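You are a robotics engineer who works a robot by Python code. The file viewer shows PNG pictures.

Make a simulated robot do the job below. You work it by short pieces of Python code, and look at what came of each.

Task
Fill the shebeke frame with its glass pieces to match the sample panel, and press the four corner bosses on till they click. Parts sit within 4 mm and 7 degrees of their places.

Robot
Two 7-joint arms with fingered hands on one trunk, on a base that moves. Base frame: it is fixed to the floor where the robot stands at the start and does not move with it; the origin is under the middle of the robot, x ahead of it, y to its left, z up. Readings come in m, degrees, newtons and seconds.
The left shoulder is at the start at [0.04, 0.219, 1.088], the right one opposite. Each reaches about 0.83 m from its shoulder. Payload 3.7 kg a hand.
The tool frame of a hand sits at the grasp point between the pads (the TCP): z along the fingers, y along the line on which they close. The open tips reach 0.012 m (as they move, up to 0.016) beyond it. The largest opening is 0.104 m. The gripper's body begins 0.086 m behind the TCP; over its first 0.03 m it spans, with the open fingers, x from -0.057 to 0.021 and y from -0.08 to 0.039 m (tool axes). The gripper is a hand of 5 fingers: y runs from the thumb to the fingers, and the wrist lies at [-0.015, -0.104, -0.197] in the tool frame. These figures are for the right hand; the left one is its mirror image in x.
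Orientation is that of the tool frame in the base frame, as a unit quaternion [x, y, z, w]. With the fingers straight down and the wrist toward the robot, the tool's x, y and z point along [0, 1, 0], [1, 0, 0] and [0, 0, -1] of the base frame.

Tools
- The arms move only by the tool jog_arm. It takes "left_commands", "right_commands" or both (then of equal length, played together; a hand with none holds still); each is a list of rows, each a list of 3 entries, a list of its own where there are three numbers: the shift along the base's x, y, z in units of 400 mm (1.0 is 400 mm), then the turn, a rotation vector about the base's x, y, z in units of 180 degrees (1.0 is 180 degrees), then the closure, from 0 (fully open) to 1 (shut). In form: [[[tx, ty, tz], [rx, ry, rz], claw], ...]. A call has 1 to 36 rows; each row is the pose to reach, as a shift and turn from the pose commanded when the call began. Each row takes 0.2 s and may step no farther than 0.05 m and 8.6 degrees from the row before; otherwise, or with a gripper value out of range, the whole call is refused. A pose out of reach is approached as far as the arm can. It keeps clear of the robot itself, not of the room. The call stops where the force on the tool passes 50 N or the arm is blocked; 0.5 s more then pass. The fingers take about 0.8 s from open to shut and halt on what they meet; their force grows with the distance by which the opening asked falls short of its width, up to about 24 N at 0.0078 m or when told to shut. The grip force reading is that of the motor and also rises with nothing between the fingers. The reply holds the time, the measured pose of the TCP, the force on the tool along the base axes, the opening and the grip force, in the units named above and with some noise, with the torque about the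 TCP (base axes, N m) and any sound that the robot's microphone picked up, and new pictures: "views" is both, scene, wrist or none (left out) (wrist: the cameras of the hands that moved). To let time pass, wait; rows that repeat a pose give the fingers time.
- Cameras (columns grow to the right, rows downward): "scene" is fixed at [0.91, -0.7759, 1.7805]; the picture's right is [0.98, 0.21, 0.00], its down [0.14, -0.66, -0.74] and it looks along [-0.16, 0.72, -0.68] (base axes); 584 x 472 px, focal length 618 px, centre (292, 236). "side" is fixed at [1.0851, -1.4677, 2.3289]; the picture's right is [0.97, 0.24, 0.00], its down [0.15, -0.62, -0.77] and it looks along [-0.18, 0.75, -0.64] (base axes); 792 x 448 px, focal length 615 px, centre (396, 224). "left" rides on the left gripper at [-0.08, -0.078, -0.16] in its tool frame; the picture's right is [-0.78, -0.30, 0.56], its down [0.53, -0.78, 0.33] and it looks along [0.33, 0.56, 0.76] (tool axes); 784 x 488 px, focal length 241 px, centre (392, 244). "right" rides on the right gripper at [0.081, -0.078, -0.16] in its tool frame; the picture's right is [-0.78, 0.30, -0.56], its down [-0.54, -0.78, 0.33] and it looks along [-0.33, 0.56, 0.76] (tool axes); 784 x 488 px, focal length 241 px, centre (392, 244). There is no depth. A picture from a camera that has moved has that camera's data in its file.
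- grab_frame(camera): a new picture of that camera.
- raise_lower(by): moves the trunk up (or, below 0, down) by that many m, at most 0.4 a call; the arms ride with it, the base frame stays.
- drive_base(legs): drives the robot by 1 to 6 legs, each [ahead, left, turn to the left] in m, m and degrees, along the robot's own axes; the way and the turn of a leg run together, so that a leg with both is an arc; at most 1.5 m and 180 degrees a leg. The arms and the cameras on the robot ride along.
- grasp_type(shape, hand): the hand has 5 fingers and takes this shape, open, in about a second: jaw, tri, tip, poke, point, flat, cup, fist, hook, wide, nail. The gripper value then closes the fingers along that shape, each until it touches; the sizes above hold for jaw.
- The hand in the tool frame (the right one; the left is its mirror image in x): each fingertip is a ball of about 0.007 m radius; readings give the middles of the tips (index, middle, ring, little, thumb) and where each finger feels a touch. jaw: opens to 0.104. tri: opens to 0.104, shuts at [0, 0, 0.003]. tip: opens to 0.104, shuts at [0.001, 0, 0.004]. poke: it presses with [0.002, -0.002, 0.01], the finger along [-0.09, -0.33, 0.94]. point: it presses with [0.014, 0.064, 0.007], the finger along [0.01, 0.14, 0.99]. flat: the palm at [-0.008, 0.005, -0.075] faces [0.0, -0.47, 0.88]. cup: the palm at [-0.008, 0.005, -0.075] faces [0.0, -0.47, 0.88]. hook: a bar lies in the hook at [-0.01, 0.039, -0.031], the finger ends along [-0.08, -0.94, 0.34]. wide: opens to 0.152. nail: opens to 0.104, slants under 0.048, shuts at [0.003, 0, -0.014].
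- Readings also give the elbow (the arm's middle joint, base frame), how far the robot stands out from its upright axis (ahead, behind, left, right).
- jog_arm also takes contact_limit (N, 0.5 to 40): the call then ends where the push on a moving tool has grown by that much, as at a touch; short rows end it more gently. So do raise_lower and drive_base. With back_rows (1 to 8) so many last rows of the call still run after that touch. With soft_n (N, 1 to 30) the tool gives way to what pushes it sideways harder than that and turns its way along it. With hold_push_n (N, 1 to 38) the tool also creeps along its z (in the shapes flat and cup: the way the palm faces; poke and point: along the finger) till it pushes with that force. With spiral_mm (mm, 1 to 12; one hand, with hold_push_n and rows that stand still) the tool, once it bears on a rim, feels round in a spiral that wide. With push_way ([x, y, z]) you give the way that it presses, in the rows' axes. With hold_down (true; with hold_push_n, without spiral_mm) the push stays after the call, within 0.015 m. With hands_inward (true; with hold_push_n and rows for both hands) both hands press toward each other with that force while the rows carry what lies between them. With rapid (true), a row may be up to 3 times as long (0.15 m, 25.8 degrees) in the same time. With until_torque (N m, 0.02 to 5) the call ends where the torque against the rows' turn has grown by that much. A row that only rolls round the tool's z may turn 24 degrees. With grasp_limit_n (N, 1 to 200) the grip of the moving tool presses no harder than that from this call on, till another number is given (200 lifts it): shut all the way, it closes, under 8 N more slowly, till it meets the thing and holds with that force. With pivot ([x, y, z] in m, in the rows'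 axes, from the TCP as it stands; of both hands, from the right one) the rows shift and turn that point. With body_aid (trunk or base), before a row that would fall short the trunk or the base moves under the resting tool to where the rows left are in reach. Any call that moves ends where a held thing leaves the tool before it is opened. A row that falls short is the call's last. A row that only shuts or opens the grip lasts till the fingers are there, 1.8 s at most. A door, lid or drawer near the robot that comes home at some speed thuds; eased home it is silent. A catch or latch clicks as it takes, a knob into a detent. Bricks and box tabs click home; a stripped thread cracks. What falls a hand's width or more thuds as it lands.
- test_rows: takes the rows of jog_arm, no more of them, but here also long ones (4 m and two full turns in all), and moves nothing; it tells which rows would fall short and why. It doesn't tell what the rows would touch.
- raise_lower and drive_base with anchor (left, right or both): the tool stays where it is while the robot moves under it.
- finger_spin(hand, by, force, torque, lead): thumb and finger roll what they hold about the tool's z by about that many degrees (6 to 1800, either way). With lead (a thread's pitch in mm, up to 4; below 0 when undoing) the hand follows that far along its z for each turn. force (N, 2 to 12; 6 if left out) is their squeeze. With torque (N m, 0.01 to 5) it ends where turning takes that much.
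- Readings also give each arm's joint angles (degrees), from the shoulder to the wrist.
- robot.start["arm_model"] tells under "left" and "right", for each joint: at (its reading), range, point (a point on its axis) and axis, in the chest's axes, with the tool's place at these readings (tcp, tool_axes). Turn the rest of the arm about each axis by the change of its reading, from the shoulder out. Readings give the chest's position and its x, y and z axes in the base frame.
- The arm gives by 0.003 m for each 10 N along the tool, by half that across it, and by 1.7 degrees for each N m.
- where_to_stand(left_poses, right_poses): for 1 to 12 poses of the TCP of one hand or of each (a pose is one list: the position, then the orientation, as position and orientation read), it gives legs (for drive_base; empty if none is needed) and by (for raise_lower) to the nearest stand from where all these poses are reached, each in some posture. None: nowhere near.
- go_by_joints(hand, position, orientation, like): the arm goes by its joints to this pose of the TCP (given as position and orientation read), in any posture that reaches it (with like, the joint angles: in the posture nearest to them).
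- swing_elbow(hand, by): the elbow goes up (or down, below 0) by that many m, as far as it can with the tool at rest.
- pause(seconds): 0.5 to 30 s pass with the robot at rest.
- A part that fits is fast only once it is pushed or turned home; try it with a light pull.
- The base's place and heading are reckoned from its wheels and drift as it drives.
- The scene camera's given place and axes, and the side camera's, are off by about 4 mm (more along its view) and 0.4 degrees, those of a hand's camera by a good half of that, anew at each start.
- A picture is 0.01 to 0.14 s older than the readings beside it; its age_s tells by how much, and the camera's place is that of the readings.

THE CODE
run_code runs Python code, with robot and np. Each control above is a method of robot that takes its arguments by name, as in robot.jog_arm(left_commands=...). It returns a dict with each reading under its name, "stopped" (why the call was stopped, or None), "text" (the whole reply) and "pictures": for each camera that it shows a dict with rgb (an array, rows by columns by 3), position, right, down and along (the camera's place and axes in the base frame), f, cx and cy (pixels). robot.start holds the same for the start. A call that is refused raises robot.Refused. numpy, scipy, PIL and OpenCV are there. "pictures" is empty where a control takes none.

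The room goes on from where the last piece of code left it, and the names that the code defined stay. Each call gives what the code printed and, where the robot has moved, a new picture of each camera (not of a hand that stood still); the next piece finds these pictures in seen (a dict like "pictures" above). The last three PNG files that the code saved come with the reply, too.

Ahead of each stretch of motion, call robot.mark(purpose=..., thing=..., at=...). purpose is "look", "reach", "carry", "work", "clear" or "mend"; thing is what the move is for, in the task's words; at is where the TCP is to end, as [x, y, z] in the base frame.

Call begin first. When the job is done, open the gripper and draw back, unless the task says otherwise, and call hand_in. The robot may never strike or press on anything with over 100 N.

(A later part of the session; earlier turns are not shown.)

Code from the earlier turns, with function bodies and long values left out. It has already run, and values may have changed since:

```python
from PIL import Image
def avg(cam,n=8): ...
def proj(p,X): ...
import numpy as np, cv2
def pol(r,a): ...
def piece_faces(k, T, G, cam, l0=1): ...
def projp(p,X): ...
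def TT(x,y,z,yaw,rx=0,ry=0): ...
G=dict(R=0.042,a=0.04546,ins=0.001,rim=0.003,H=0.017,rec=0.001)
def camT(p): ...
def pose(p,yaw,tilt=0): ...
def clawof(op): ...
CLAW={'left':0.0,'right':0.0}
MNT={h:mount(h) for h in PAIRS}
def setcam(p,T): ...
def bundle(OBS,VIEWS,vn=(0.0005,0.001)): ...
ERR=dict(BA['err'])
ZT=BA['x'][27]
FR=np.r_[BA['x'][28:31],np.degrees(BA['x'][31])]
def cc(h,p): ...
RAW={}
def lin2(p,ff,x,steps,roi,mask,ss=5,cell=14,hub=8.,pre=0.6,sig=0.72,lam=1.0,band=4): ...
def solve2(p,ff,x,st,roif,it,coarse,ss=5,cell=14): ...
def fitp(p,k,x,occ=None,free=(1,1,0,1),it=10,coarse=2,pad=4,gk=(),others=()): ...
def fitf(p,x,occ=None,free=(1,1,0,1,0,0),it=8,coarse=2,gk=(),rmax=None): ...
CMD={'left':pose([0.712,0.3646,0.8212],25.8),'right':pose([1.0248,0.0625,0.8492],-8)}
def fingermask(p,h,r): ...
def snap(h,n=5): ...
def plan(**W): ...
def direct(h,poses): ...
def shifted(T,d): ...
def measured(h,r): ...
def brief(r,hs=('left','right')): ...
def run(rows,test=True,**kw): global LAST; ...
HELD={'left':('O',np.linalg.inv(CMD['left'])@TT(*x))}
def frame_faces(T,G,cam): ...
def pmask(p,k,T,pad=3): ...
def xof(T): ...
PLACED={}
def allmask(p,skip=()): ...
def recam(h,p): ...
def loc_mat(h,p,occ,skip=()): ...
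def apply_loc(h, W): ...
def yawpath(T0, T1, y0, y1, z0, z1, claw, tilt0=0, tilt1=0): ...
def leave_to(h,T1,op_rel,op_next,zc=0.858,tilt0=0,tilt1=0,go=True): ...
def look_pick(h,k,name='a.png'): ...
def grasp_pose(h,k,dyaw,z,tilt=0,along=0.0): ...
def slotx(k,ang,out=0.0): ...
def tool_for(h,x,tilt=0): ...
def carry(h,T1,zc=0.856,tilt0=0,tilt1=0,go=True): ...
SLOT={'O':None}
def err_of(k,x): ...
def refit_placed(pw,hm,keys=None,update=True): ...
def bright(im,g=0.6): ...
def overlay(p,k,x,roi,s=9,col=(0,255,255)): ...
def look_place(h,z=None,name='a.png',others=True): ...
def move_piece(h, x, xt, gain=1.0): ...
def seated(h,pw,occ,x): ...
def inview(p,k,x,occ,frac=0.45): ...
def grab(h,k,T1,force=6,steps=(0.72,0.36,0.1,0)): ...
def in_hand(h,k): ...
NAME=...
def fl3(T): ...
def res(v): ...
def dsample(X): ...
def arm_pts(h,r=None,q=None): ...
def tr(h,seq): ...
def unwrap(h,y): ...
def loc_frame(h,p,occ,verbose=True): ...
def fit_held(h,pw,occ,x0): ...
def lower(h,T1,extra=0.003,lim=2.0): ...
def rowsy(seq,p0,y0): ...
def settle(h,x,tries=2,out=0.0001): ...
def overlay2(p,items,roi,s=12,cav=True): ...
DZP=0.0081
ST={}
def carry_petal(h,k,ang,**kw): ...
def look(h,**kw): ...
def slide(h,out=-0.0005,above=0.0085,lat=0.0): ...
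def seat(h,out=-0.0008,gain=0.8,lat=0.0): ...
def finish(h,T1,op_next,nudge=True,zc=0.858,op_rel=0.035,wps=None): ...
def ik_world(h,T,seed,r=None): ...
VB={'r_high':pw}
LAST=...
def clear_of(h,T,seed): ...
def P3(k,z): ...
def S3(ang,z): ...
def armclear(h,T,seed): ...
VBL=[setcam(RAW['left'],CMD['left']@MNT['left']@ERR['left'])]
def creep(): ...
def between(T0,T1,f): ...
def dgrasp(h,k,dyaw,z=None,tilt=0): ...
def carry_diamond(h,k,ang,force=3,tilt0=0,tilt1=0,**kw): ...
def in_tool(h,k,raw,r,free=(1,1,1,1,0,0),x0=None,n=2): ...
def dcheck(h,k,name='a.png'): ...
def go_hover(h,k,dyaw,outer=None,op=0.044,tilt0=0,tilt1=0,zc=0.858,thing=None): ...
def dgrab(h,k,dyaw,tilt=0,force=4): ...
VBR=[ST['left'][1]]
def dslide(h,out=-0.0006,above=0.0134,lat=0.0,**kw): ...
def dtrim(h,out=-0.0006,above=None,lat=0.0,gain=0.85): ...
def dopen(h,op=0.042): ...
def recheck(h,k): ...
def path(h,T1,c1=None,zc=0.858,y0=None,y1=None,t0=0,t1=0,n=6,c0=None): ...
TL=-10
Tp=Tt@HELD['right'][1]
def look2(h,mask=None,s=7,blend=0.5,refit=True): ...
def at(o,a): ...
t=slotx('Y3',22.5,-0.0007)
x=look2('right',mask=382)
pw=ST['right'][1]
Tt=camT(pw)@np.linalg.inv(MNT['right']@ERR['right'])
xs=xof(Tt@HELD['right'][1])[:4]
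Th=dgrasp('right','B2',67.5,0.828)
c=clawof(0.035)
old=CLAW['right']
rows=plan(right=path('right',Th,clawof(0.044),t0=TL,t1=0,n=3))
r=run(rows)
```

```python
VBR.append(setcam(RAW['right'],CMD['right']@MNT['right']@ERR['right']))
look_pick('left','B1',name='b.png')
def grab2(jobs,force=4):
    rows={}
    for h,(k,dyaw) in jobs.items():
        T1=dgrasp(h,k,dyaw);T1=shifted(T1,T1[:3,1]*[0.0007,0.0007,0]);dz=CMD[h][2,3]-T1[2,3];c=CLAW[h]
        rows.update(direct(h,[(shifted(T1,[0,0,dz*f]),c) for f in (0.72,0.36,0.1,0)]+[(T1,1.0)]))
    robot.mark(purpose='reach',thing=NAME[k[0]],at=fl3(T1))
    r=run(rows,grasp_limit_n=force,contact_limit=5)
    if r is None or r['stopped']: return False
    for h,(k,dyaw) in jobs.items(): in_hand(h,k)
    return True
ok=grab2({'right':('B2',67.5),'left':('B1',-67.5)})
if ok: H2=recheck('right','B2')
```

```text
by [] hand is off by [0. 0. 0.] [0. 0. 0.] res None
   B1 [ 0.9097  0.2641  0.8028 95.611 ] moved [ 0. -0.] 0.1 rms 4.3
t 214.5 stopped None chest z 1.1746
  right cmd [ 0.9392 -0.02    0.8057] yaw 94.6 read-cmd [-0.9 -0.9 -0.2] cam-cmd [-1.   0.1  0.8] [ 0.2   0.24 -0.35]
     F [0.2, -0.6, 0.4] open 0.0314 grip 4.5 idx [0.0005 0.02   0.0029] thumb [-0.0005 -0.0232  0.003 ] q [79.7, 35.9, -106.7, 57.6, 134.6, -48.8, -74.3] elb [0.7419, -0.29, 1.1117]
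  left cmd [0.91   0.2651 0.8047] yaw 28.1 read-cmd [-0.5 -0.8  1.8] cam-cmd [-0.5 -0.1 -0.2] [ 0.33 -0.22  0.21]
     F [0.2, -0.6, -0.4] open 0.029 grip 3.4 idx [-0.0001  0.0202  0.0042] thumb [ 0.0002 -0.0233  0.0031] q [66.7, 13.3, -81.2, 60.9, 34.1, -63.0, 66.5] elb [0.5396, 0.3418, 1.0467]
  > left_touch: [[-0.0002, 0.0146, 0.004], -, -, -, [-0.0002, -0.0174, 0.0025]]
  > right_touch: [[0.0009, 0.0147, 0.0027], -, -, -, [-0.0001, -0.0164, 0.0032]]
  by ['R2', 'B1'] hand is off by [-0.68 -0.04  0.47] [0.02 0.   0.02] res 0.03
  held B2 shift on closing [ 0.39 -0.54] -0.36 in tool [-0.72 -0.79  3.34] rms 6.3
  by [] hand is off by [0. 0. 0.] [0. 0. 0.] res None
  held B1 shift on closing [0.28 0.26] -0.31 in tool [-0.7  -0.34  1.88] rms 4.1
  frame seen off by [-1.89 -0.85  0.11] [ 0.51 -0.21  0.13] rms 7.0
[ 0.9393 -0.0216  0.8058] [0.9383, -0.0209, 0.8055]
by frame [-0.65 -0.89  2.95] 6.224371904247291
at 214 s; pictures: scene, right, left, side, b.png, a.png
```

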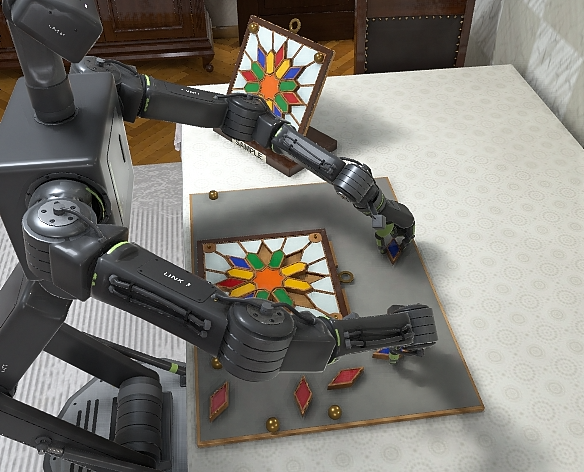

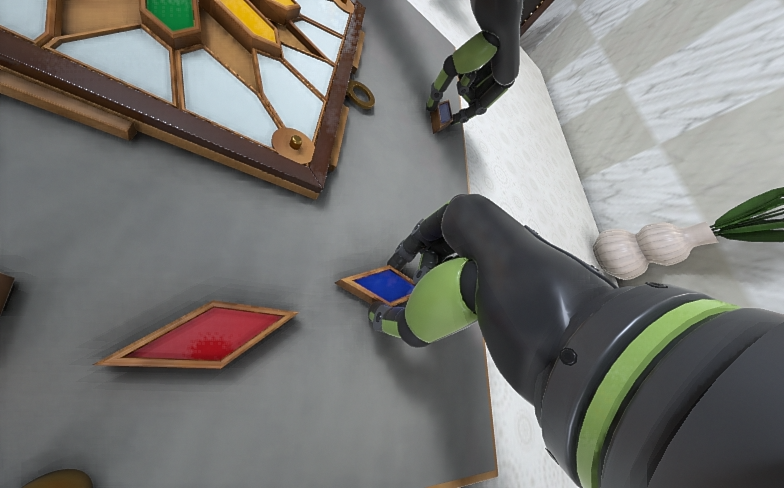

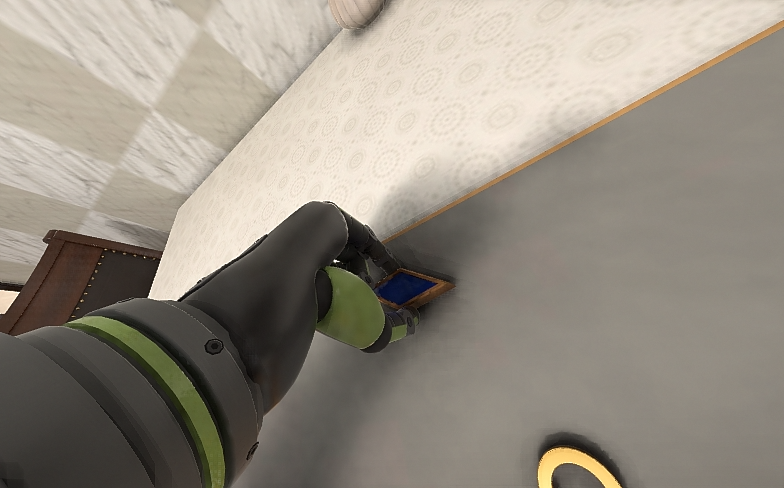

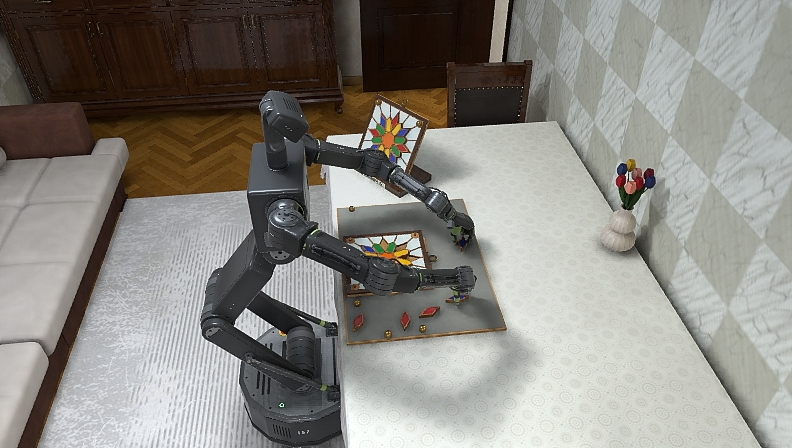

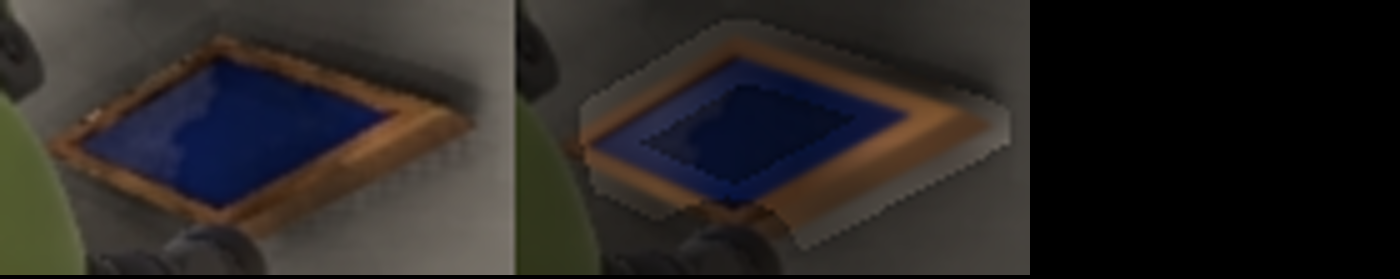

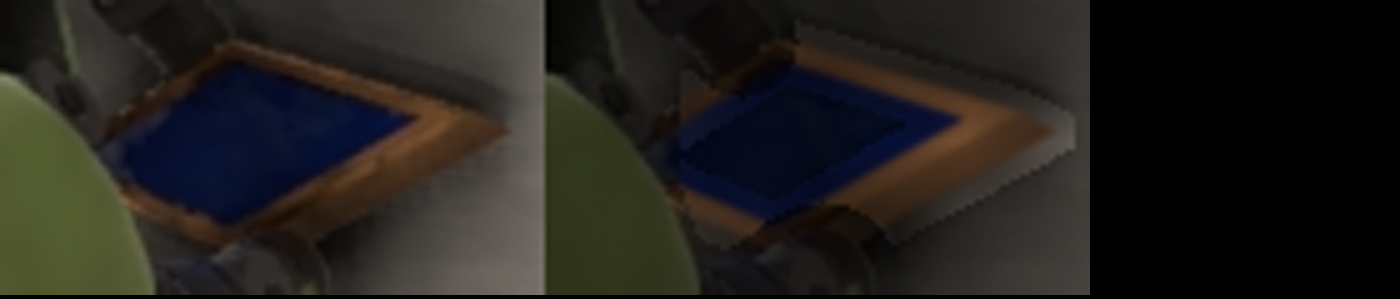

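```python
g=robot.grab_frame(camera='left');print([k for k in g]);print(g['text'][:600])
for h,k in (('left','B1'),('right','B2')):
    for free in [(1,1,1,1,0,0)]:
        print(h,in_tool(h,k,avg(h,16)[0],LAST,free)[:3])
```

```text
['stopped', 'text', 'taken', 'pictures']
taken
left (array([-1.02, -0.65,  0.82]), array([66.86,  0.  , -0.  ]), 4.15)
right (array([-0.85, -0.77,  3.1 ]), array([-6.789e+01, -2.000e-02,  1.000e-02]), 6.61)
at 214 s; pictures: none, as the robot has not moved
```

```python
H_=HELD['left'][1].copy();H_[:3,3]=[-0.00105,-0.00075,0.0007];HELD['left']=('B1',H_)
H_=HELD['right'][1].copy();H_[:3,3]=[-0.0007,-0.00085,0.003];HELD['right']=('B2',H_)
def carry_d(h,k,ang,force=3.5,zc=0.858,y1=None,via=None):
    SLOT[k]=ang
    def at(o,a): t=slotx(k,ang,o);t[2]+=a;return TT(*t)@np.linalg.inv(HELD[h][1])
    Ta=at(0.022,0.04);w=path(h,Ta,zc=zc,y1=y1)[:-1]+[(at(0.012,0.027),1),(at(0.005,0.0185),1)]
    robot.mark(purpose='carry',thing=NAME[k[0]],at=fl3(at(0,0.013)))
    r=run(plan(**{h:w}),grasp_limit_n=force)
    if r is None or r['stopped']: return None
    return look(h)
x=carry_d('left','B1',45)
```

```text
t 217.6 stopped None chest z 1.178
  left cmd [0.6966 0.1795 0.8319] yaw -1.6 read-cmd [ 0.4 -1.3  2.5] cam-cmd [-1.1 -1.3  0.7] [-0.06 -0.55  0.26]
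     F [0.3, -0.2, 0.1] open 0.0287 grip 3.7 idx [-0.0001  0.0202  0.0042] thumb [ 0.0002 -0.0233  0.0031] q [59.7, 39.4, -86.9, 121.4, 27.3, -71.0, 66.8] elb [0.4348, 0.4425, 1.0411]
  > left_touch: [[-0.0006, 0.015, 0.004], -, -, -, [-0.0009, -0.017, 0.0033]]
  > right_touch: [[-0.0003, 0.0146, 0.0045], -, -, -, [0.0, -0.0166, 0.0033]]
  frame seen off by [-0.87  2.33 -0.1 ] [-0.26  0.2   0.56] rms 5.6
  held B1 out/left/turn [ 3.46 -0.9   0.26] above seat 19.0 lowest over white 11.9 | vs grasp [-0.06  0.39] [0.   1.53] rms 5.6
   laid O out/left/turn [-0.32 -0.52  0.2 ] was [-0.03  0.38  0.53] rms 6.5
   laid G3 out/left/turn [ 0.76  0.44 -0.77] was [ 0.31  0.2  -0.83] rms 5.3
   laid G4 out/left/turn [ 0.96  0.05 -0.12] was [ 0.37 -0.02 -0.01] rms 5.0
   laid G2 out/left/turn [ 0.43 -0.17  0.53] was [ 0.07 -0.21  0.64] rms 7.2
   laid Y4 out/left/turn [0.41 0.61 0.19] was [-0.4   0.94 -0.18] rms 5.4
   laid Y1 out/left/turn [ 0.58 -0.22 -0.05] was [ 0.73 -0.33 -0.52] rms 7.1
   laid Y2 out/left/turn [ 0.41  0.34 -1.57] was [-0.11  0.61 -1.62] rms 5.8
   laid G1 out/left/turn [ 0.18 -0.01 -0.65] was [-0.05 -0.22 -0.53] rms 6.3
   laid B4 out/left/turn [-0.57  0.15 -0.36] was [-0.85  0.1  -0.26] rms 7.3
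   laid B3 out/left/turn [0.17 0.61 0.03] was [-0.39  0.4  -0.03] rms 5.5
   laid R1 out/left/turn [-0.77  0.99 -0.18] was [-0.73  0.37  0.41] rms 5.0
   laid Y3 out/left/turn [-0.79 -0.3  -1.02] was [-0.82  0.36 -0.26] rms 7.0
at 218 s; pictures: scene, right, left, side, a.png
```

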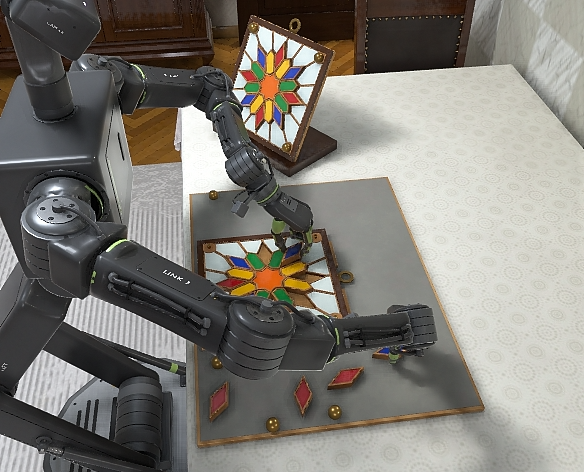

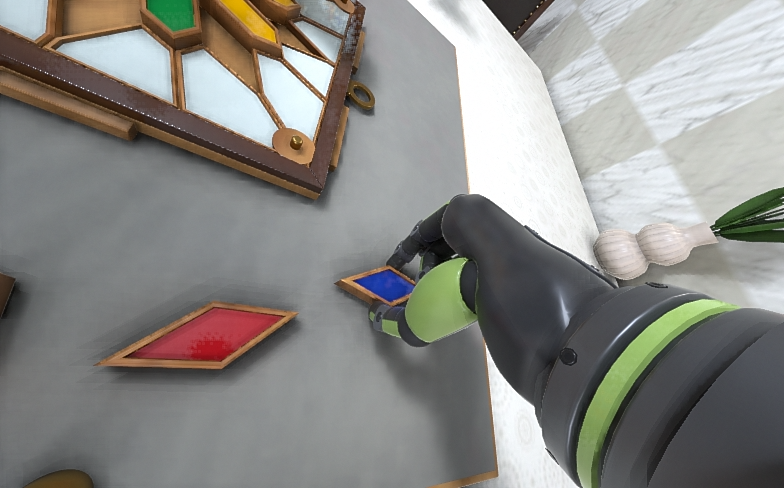

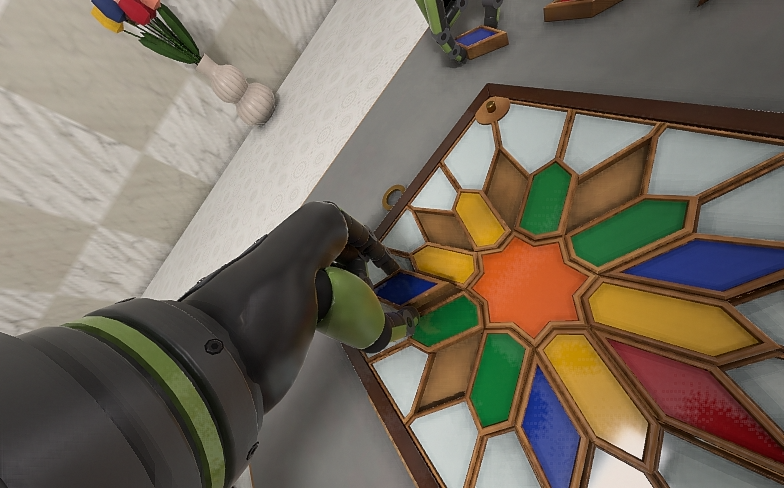

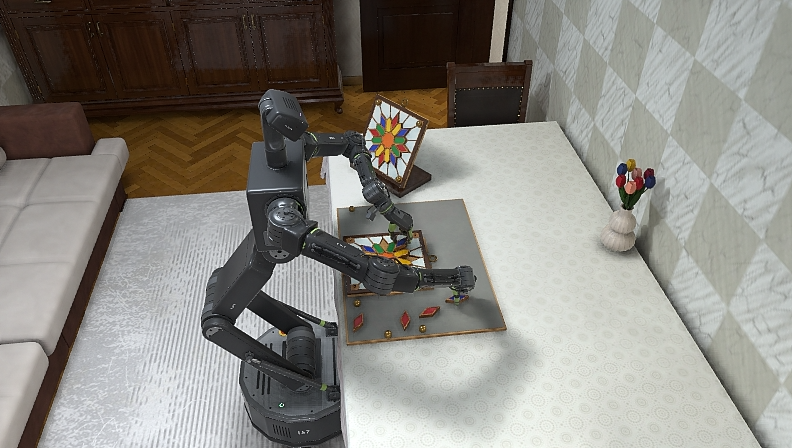

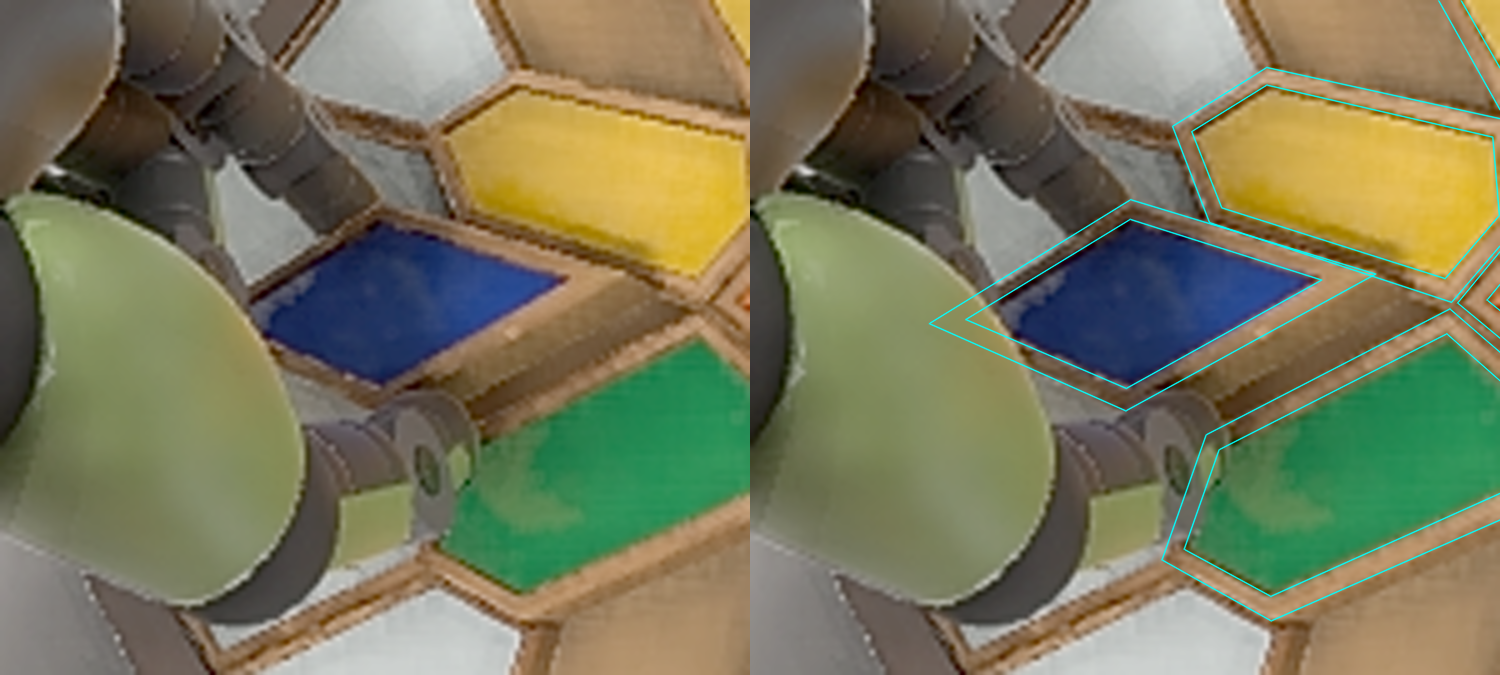

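```python
def dslide2(h,out=-0.0004,above=None,lat=0.0,g=0.8,**kw):
    x=ST[h][0];k=HELD[h][0];e=err_of(k,x);o0=e[0]/1000;a0=x[2]-FR[2]-DZP
    if above is None: above=THB[h]-HELD[h][1][2,3]
    l1=lat+(1-g)*(e[1]/1000-lat)
    def at(o,a):
        t=slotx(k,SLOT[k],o);t[2]+=a;t[:2]+=pol(l1,t[3]+90);return move_piece(h,x,t)
    r=run(direct(h,[(at(out+(o0-out)*f,above+(a0-above)*fz),1) for f,fz in ((0.7,0.55),(0.3,0.12),(0,0))]),**kw)
    print('  aimed above %.1f'%(above*1000));return look(h)
THB={'left':0.0147,'right':0.0158}
x=dslide2('left')
```

```text
t 218.6 stopped None chest z 1.178
  left cmd [0.6946 0.1741 0.8274] yaw -1.6 read-cmd [0.5 1.3 1.2] cam-cmd [-1.5  2.2  0.5] [ 0.04 -0.43 -0.05]
     F [0.0, 0.3, 0.3] open 0.0287 grip 3.7 idx [-0.0001  0.0202  0.0042] thumb [ 0.0014 -0.0225  0.0033] q [59.1, 39.2, -87.2, 121.4, 26.6, -70.9, 66.9] elb [0.4321, 0.4417, 1.0403]
  > left_touch: [[-0.0003, 0.0145, 0.0039], -, -, -, [0.0, -0.019, 0.0047]]
  > right_touch: [[0.0001, 0.0152, 0.0041], -, -, -, [0.0, -0.0173, 0.0032]]
  aimed above 14.0
  frame seen off by [-0.03 -0.33 -0.06] [0.06 0.18 0.35] rms 5.7
  held B1 out/left/turn [ 0.57  0.16 -0.06] above seat 14.3 lowest over white 4.9 | vs grasp [0.09 1.11] [0.   4.92] rms 5.4
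   laid O out/left/turn [-0.31 -0.38  0.13] was [-0.32 -0.52  0.2 ] rms 6.4
   laid G3 out/left/turn [ 0.66  0.44 -0.75] was [ 0.76  0.44 -0.77] rms 5.5
   laid G4 out/left/turn [ 0.91  0.07 -0.1 ] was [ 0.96  0.05 -0.12] rms 5.1
   laid G2 out/left/turn [ 0.4  -0.25  0.56] was [ 0.43 -0.17  0.53] rms 7.0
   laid Y4 out/left/turn [0.29 0.6  0.06] was [0.41 0.61 0.19] rms 5.5
   laid Y1 out/left/turn [ 0.58 -0.26 -0.25] was [ 0.58 -0.22 -0.05] rms 7.1
   laid Y2 out/left/turn [ 0.33  0.39 -1.41] was [ 0.41  0.34 -1.57] rms 6.6
   laid G1 out/left/turn [ 0.21  0.   -0.71] was [ 0.18 -0.01 -0.65] rms 5.8
   laid B4 out/left/turn [-0.64  0.06 -0.34] was [-0.57  0.15 -0.36] rms 7.7
   laid B3 out/left/turn [ 0.16  0.53 -0.02] was [0.17 0.61 0.03] rms 5.6
   laid R1 out/left/turn [-0.58  0.76  0.21] was [-0.77  0.99 -0.18] rms 5.1
   laid Y3 out/left/turn [-0.84 -0.14 -0.43] was [-0.79 -0.3  -1.02] rms 6.3
at 219 s; pictures: scene, left, side, a.png
```

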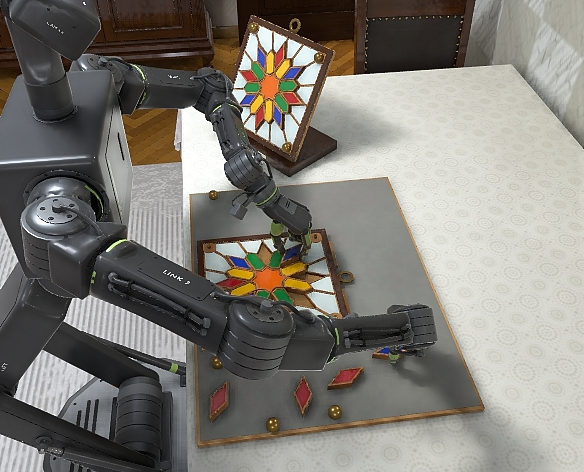

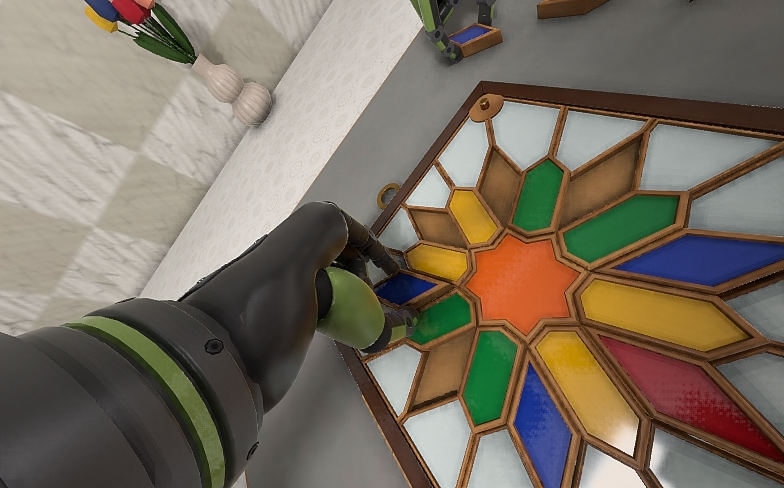

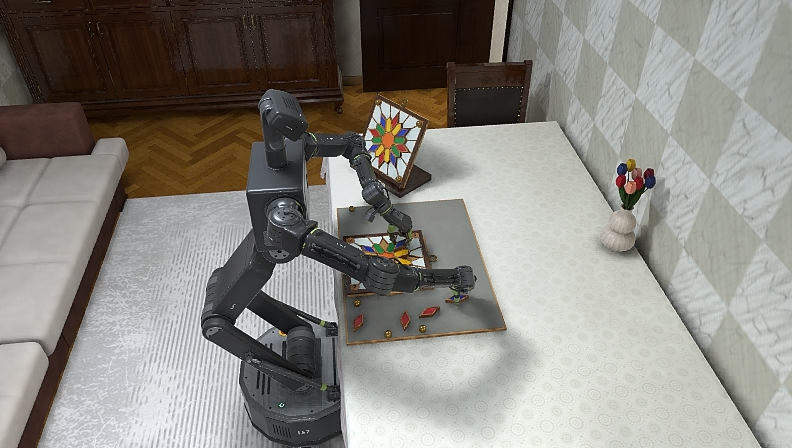

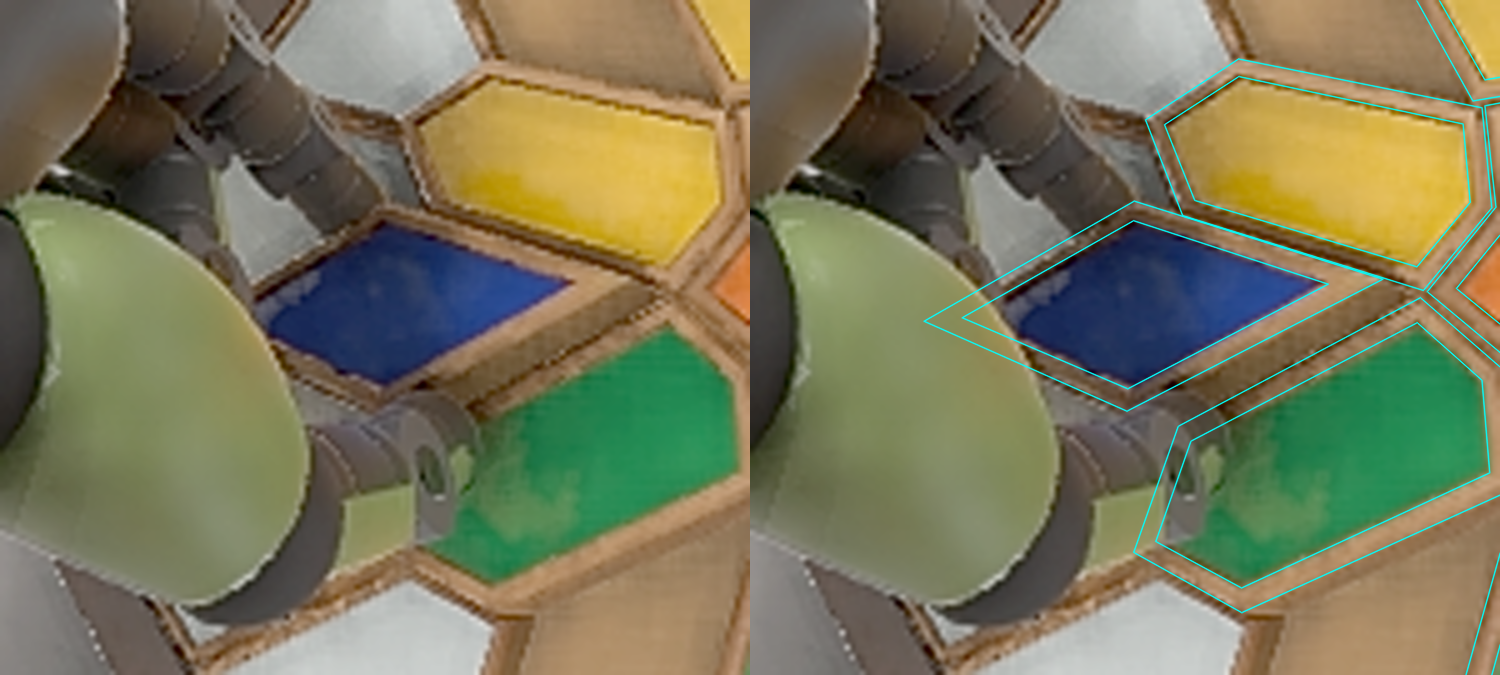

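```python
xs,pw,occ=dopen('left')
```

```text
t 219.9 stopped None chest z 1.178
  left cmd [0.6945 0.1744 0.8277] yaw -1.6 read-cmd [0.6 0.7 0.7] cam-cmd [-1.5  1.6  0. ] [ 0.04 -0.46 -0.01]
     F [-0.2, 0.1, 1.1] open 0.0444 grip 0.1 idx [0.0006 0.0283 0.0041] thumb [ 0.0001 -0.0322  0.0029] q [59.0, 39.2, -87.2, 121.4, 26.5, -70.9, 67.0] elb [0.4342, 0.4453, 1.0349]
  > left_touch: [-, -, -, -, [-0.0039, -0.0364, 0.0124]]
  > right_touch: [[0.0003, 0.0146, 0.0042], -, -, -, [0.0002, -0.0174, 0.0037]]
  frame seen off by [-0.08  0.44  0.29] [-0.01  0.04  0.49] rms 5.8
  as seated [ 0.7  -0.74 -0.15] rms 7.8 | free [ 3.08 -1.67  0.56] dz -3.8 [-4.8 -2.6] rms 6.3
at 220 s; pictures: scene, left, side, a.png
```

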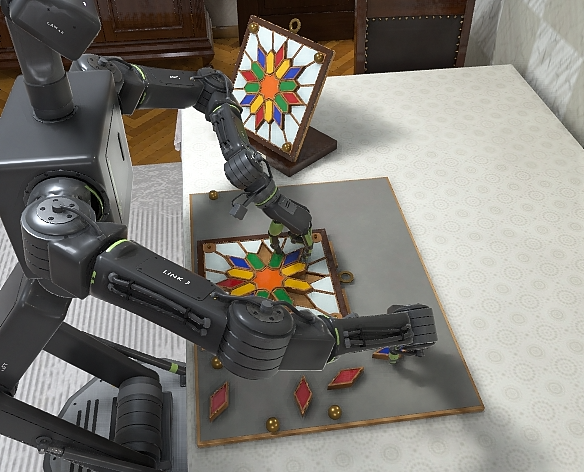

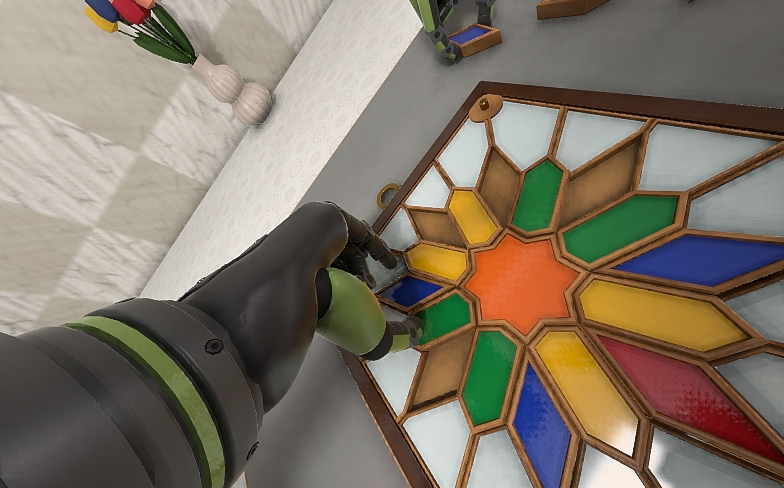

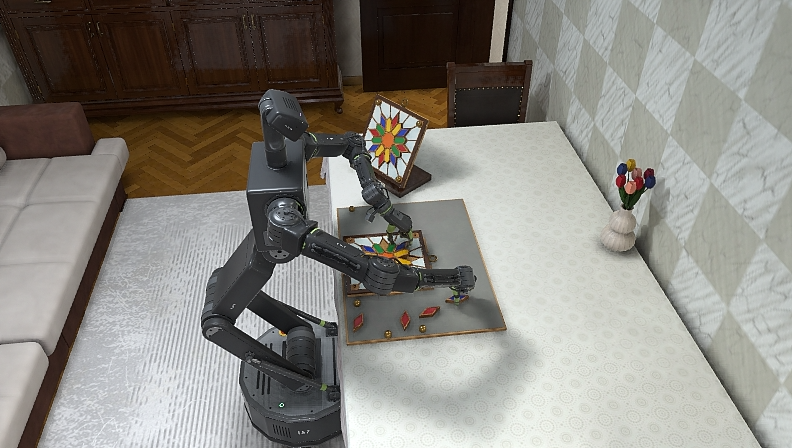

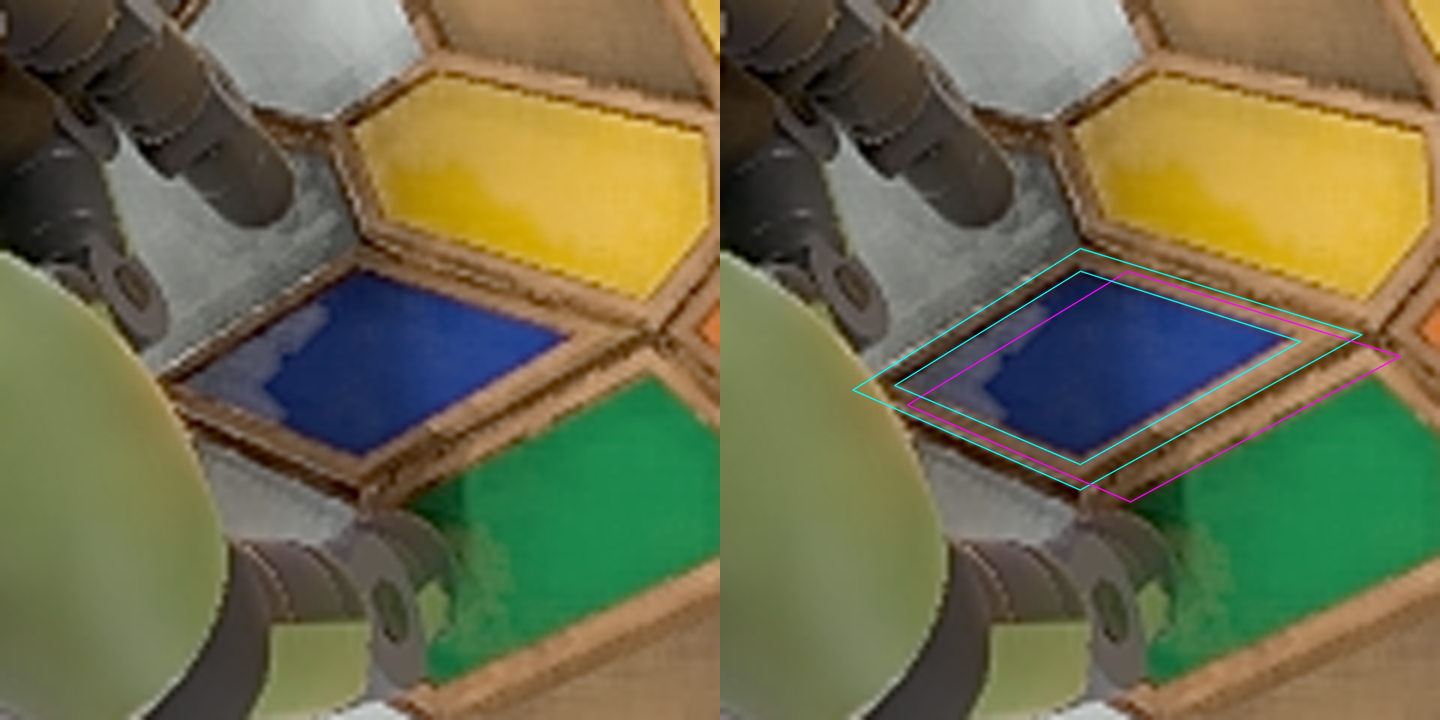

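```python
BOS={'bL':np.array([0.447,0.365,0.799]),'b2':np.array([0.615,-0.117,0.799]),'b3':np.array([0.853,-0.172,0.799]),'b4':np.array([0.752,-0.222,0.799])}
def vcam(p,X,half=0.022,n=220):
    d=X-p['position'];D_=np.linalg.norm(d);a=d/D_;r_=np.cross(a,[0,0,1.]);r_/=np.linalg.norm(r_);dn=np.cross(a,r_)
    g=(np.arange(n)+.5-n/2)*2*half/n;U,V=np.meshgrid(g,g);P=(X+U[...,None]*r_+V[...,None]*dn).reshape(-1,3)
    q=proj(p,P).reshape(n,n,2).astype(np.float32)-.5
    im=cv2.remap(p['rgb'],q[...,0],q[...,1],cv2.INTER_CUBIC);im=bright(im,0.7)
    cv2.putText(im,'el %.0f d %.2f'%(np.degrees(np.arcsin(-a[2])),D_),(2,12),0,0.45,(255,255,255),1);return im
def inpic(p,X,m=8):
    if (X-p['position'])@p['along']<0.05: return False
    u=proj(p,X)[0];return m<u[0]<p['rgb'].shape[1]-m and m<u[1]<p['rgb'].shape[0]-m
ALLV=list(VBL)+list(VBR)
print(type(VB),len(VB))
ims=[]
for k,X in BOS.items():
    for i,p in enumerate(ALLV):
        if inpic(p,X) and np.linalg.norm(X-p['position'])<0.33:
            im=vcam(p,X);cv2.putText(im,'%s v%d'%(k,i),(2,212),0,0.45,(255,255,255),1);ims.append(im)
def grid(ims,n,name):
    while len(ims)%n: ims=ims+[np.zeros_like(ims[0])]
    Image.fromarray(np.vstack([np.hstack(ims[i:i+n]) for i in range(0,len(ims),n)])).save(name)
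grid(ims,7,'a.png')
```

```text
<class 'dict'> 2
at 220 s; pictures: a.png
```

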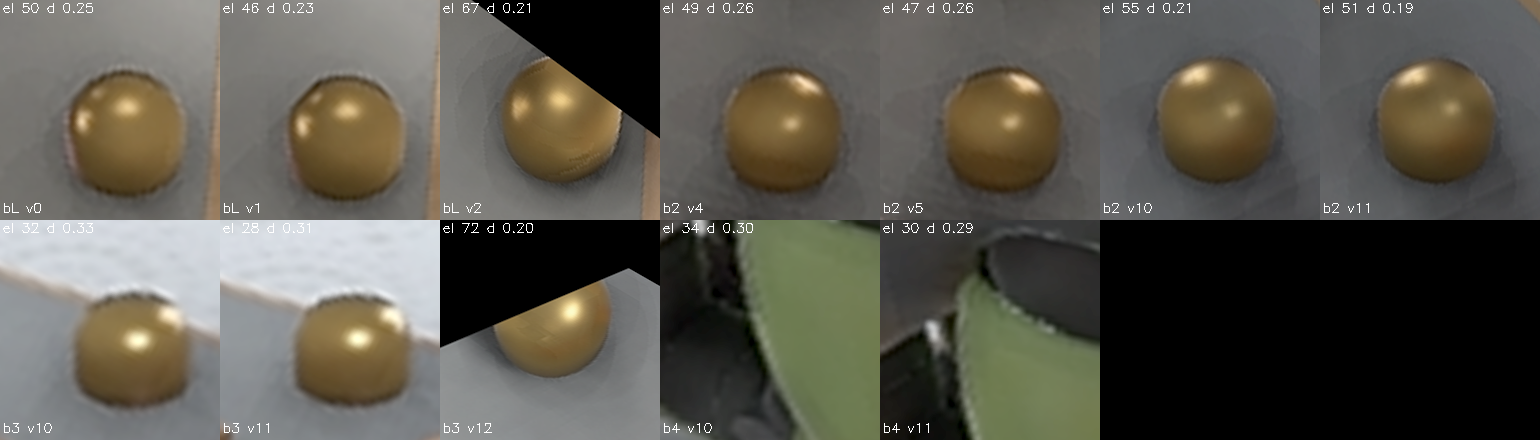

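```python
from scipy.optimize import least_squares as lsq
from scipy.ndimage import map_coordinates
from scipy.spatial import ConvexHull
ZM=ZT-G['H'];print('mat',ZM)
BS=np.array([0.0115,0.0097,0.0075])
def boss_pts(c,S=None,Rm=np.eye(3)):
    R_,hc,hd=BS if S is None else S;a=np.linspace(0,2*np.pi,72,endpoint=False);P=[np.c_[R_*np.cos(a),R_*np.sin(a),0*a]]
    for b in np.linspace(0,np.pi/2,14): P.append(np.c_[R_*np.cos(b)*np.cos(a),R_*np.cos(b)*np.sin(a),0*a+hc+hd*np.sin(b)])
    return np.vstack(P)@Rm.T+c
DIRS=np.c_[np.cos(np.linspace(0,2*np.pi,48,endpoint=False)),np.sin(np.linspace(0,2*np.pi,48,endpoint=False))]
def support(p,c,S=None,Rm=np.eye(3)):
    q=projp(p,boss_pts(c,S,Rm));d=q@DIRS.T;w=np.exp((d-d.max(0))/0.03);w/=w.sum(0);return d.max(0),w.T@q
def brass(p):
    f=p['rgb'].astype(float);return (f[...,0]-f[...,2])/(f.sum(2)+30)*3
def boss_edges(p,c,S=None,occ=None,rng=3.0,ch=None,th=0.2):
    s,Q=support(p,c,S);ch=brass(p) if ch is None else ch;t=np.arange(-rng,rng+.01,0.1);out=np.full(len(DIRS),np.nan);H_,W_=ch.shape
    for i,(q,n) in enumerate(zip(Q,DIRS)):
        P=q+t[:,None]*n
        if P.min()<1 or P[:,0].max()>W_-2 or P[:,1].max()>H_-2: continue
        if occ is not None and occ[P[:,1].astype(int),P[:,0].astype(int)].any(): continue
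        tg=np.array([-n[1],n[0]]);v=np.mean([map_coordinates(ch,[(P+o*tg)[:,1]-.5,(P+o*tg)[:,0]-.5],order=1) for o in (-.6,0,.6)],0)
        a,b=v[:8].mean(),v[-8:].mean()
        if a-b<th: continue
        j=np.argmax(v<(a+b)/2)
        if j>0: out[i]=q@n+t[j-1]+0.1*(v[j-1]-(a+b)/2)/(v[j-1]-v[j])
    return out
def fit_boss(p,c,S=None,occ=None,its=(6,3,2.5),**kw):
    c=np.array(c,float)
    for rng in its:
        e=boss_edges(p,c,S,occ,rng,**kw);m=np.isfinite(e)
        if m.sum()<10: return None
        s=lsq(lambda z:(support(p,c+[z[0]/1e3,z[1]/1e3,0],S)[0]-e)[m],[0,0],loss='soft_l1',f_scale=0.3,diff_step=None,x_scale=1,jac='3-point');c[:2]+=s.x/1e3
    return c,float(np.sqrt(np.mean(s.fun**2))),int(m.sum()),e
OB=[]
for k in BOS:
    for i,p in enumerate(ALLV+list(VB.values())):
        if not isinstance(p,dict) or 'rgb' not in p: continue
        X=np.r_[BOS[k][:2],ZM]
        if inpic(p,X+[0,0,.008],4) and np.linalg.norm(X-p['position'])<0.42:
            o=fit_boss(p,X)
            if o is not None: print(k,i,np.round(o[0][:2],4),round(o[1],2),o[2],round(np.linalg.norm(X-p['position']),2));OB.append((k,p,o))
```

```text
mat 0.7886232774383568
bL 0 [0.4477 0.3689] 0.35 48 0.26
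bL 1 [0.4487 0.3694] 0.35 48 0.24
bL 2 [0.4463 0.367 ] 0.12 29 0.22
b2 4 [ 0.612  -0.1173] 0.32 48 0.26
b2 5 [ 0.6121 -0.1174] 0.31 48 0.27
b2 8 [ 0.612  -0.1166] 0.5 48 0.35
b2 9 [ 0.6125 -0.1173] 0.53 48 0.35
b2 10 [ 0.6135 -0.1175] 0.3 48 0.22
b2 11 [ 0.6136 -0.1177] 0.34 48 0.19
b2 13 [ 0.6133 -0.1191] 0.2 48 0.32
b2 14 [ 0.6136 -0.1189] 0.23 48 0.26
b3 6 [ 0.8506 -0.1735] 0.42 48 0.35
b3 7 [ 0.8504 -0.1736] 0.21 26 0.33
b3 10 [ 0.8493 -0.1749] 0.5 48 0.33
b3 11 [ 0.8493 -0.1751] 0.53 48 0.31
b3 13 [ 0.8507 -0.1762] 0.38 41 0.39
b3 14 [ 0.8561 -0.1771] 0.7 12 0.32
b4 4 [ 0.7456 -0.2217] 0.5 48 0.39
b4 5 [ 0.746 -0.222] 0.5 48 0.4
b4 14 [ 0.7476 -0.224 ] 0.44 48 0.29
at 220 s; pictures: none, as the robot has not moved
```

```python
good=[(k,p,o) for k,p,o in OB if o[2]>=26]
def res_(z):
    S=z[:3]/1e3;out=[]
    for j,(k,p,o) in enumerate(good):
        e=o[3];m=np.isfinite(e);out.append((support(p,o[0]+np.r_[z[4+2*j:6+2*j]/1e3,0],S)[0]+z[3]-e)[m])
    return np.concatenate(out)
s=lsq(res_,np.r_[BS*1e3,0,np.zeros(2*len(good))],loss='soft_l1',f_scale=0.3);print(s.x[:4],np.sqrt(np.mean(s.fun**2)))
BS=s.x[:3]/1e3;EB=s.x[3]
for k in BOS:
    cs=[(o[0][:2]+s.x[4+2*j:6+2*j]/1e3,1/np.linalg.norm(o[0]-p['position'])**4) for j,(kk,p,o) in enumerate(good) if kk==k]
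    BOS[k]=np.r_[np.average([c for c,w in cs],0,[w for c,w in cs]),ZM];print(k,np.round(BOS[k],4),np.round([c for c,w in cs]-BOS[k][:2],4).tolist())
def pinw(a): return np.r_[np.array(FR[:2])+pol(G['pin']*2**.5,FR[3]+a),FR[2]]
ims=[]
for a in (45,135,-135,-45):
    X=pinw(a)+[0,0,0.004];print(a,X)
    for i,p in enumerate(ALLV+[pw]):
        if inpic(p,X) and np.linalg.norm(X-p['position'])<0.26:
            im=vcam(p,X);cv2.putText(im,'%d v%d'%(a,i),(2,212),0,0.45,(255,255,255),1);ims.append(im)
grid(ims,7,'a.png')
```

```text
[11.69880796  8.74411028  9.6376586  -0.45498247] 0.2879842255504578
bL [0.4474 0.3682 0.7886] [[0.0003, 0.0008], [0.0014, 0.0012], [-0.0012, -0.0013]]
b2 [ 0.6131 -0.1177  0.7886] [[-0.0012, 0.0005], [-0.0011, 0.0004], [-0.0012, 0.0014], [-0.0007, 0.0006], [0.0004, 0.0002], [0.0005, 0.0], [0.0001, -0.0015], [0.0004, -0.0013]]
b3 [ 0.8497 -0.1742  0.7886] [[0.0008, 0.0011], [0.0007, 0.001], [-0.0007, -0.0004], [-0.0008, -0.0004], [0.0008, -0.0018]]
b4 [ 0.7468 -0.223   0.7886] [[-0.0016, 0.0018], [-0.0012, 0.0015], [0.0008, -0.001]]
45 [0.73090121 0.2559609  0.8086    ]
135 [0.50255439 0.1699741  0.8086    ]
-135 [ 0.58854119 -0.05837272  0.8086    ]
-45 [0.81688801 0.02761408 0.8086    ]
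at 220 s; pictures: a.png
```

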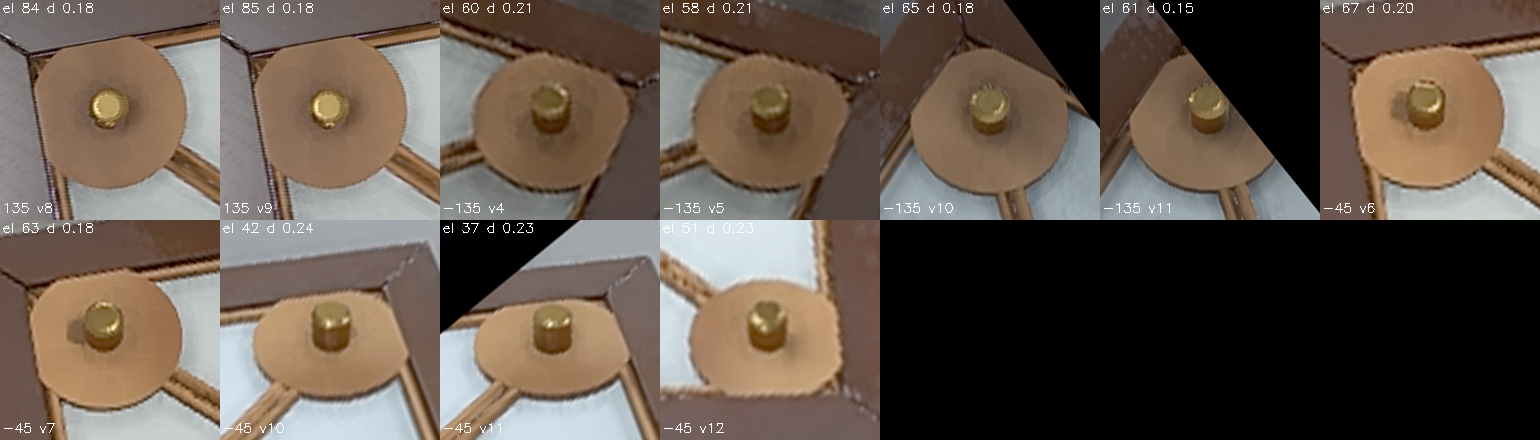

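```python
Th=pose([BOS['bL'][0],BOS['bL'][1],0.835],-110)
w=path('left',Th,clawof(0.04),zc=0.862)
seed=LAST['left_joint angles']
for T,c in w+[(shifted(Th,[0,0,-0.032]),0),(pose([*pinw(135)[:2],0.85],-110),0),(pose([*pinw(135)[:2],0.82],-110),0)]:
    o=armclear('left',T,seed);seed=o[1];print(o[0],o[1],o[4])
rows=plan(left=w)
robot.mark(purpose='clear',thing=NAME['B'],at=fl3(Th))
r=run(rows)
```

```text
True [ 64.  39. -84. 124.  33. -75.  66.] 0.245
True [ 65.  54. -87. 129.  43. -57.  44.] 0.26
True [ 70.  66. -93. 129.  64. -43.  11.] 0.278
True [ 73.  74. -96. 126.  93. -42. -32.] 0.261
True [ 73.  80. -95. 122. 111. -53. -66.] 0.239
True [ 73.  83. -94. 118. 117. -67. -89.] 0.22
True [  73.   85.  -94.  116.  116.  -80. -107.] 0.209
True [  70.   83.  -96.  114.  115.  -76. -109.] 0.196
True [  67.   81.  -98.  111.  113.  -72. -112.] 0.182
True [ 71.  56. -97. 129. 101. -61. -66.] 0.266
True [ 68.  55. -99. 126.  98. -58. -68.] 0.262
t 224.5 stopped None chest z 1.1762
  left cmd [0.4474 0.3682 0.835 ] yaw -110.0 read-cmd [1.8 0.6 0.3] cam-cmd [-0.   0.8 -1.4] [-0.63  0.04 -0.15]
     F [0.5, 0.3, 0.6] open 0.0406 grip 0.0 idx [-0.0005  0.0281  0.0035] thumb [ 0.0005 -0.0272  0.0024] q [65.2, 82.7, -91.9, 112.9, 114.6, -75.9, -109.9] elb [0.2322, 0.5025, 1.145]
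  > right_touch: [[0.0001, 0.0148, 0.0044], -, -, -, [0.0004, -0.0171, 0.0035]]
at 225 s; pictures: scene, left, side
```

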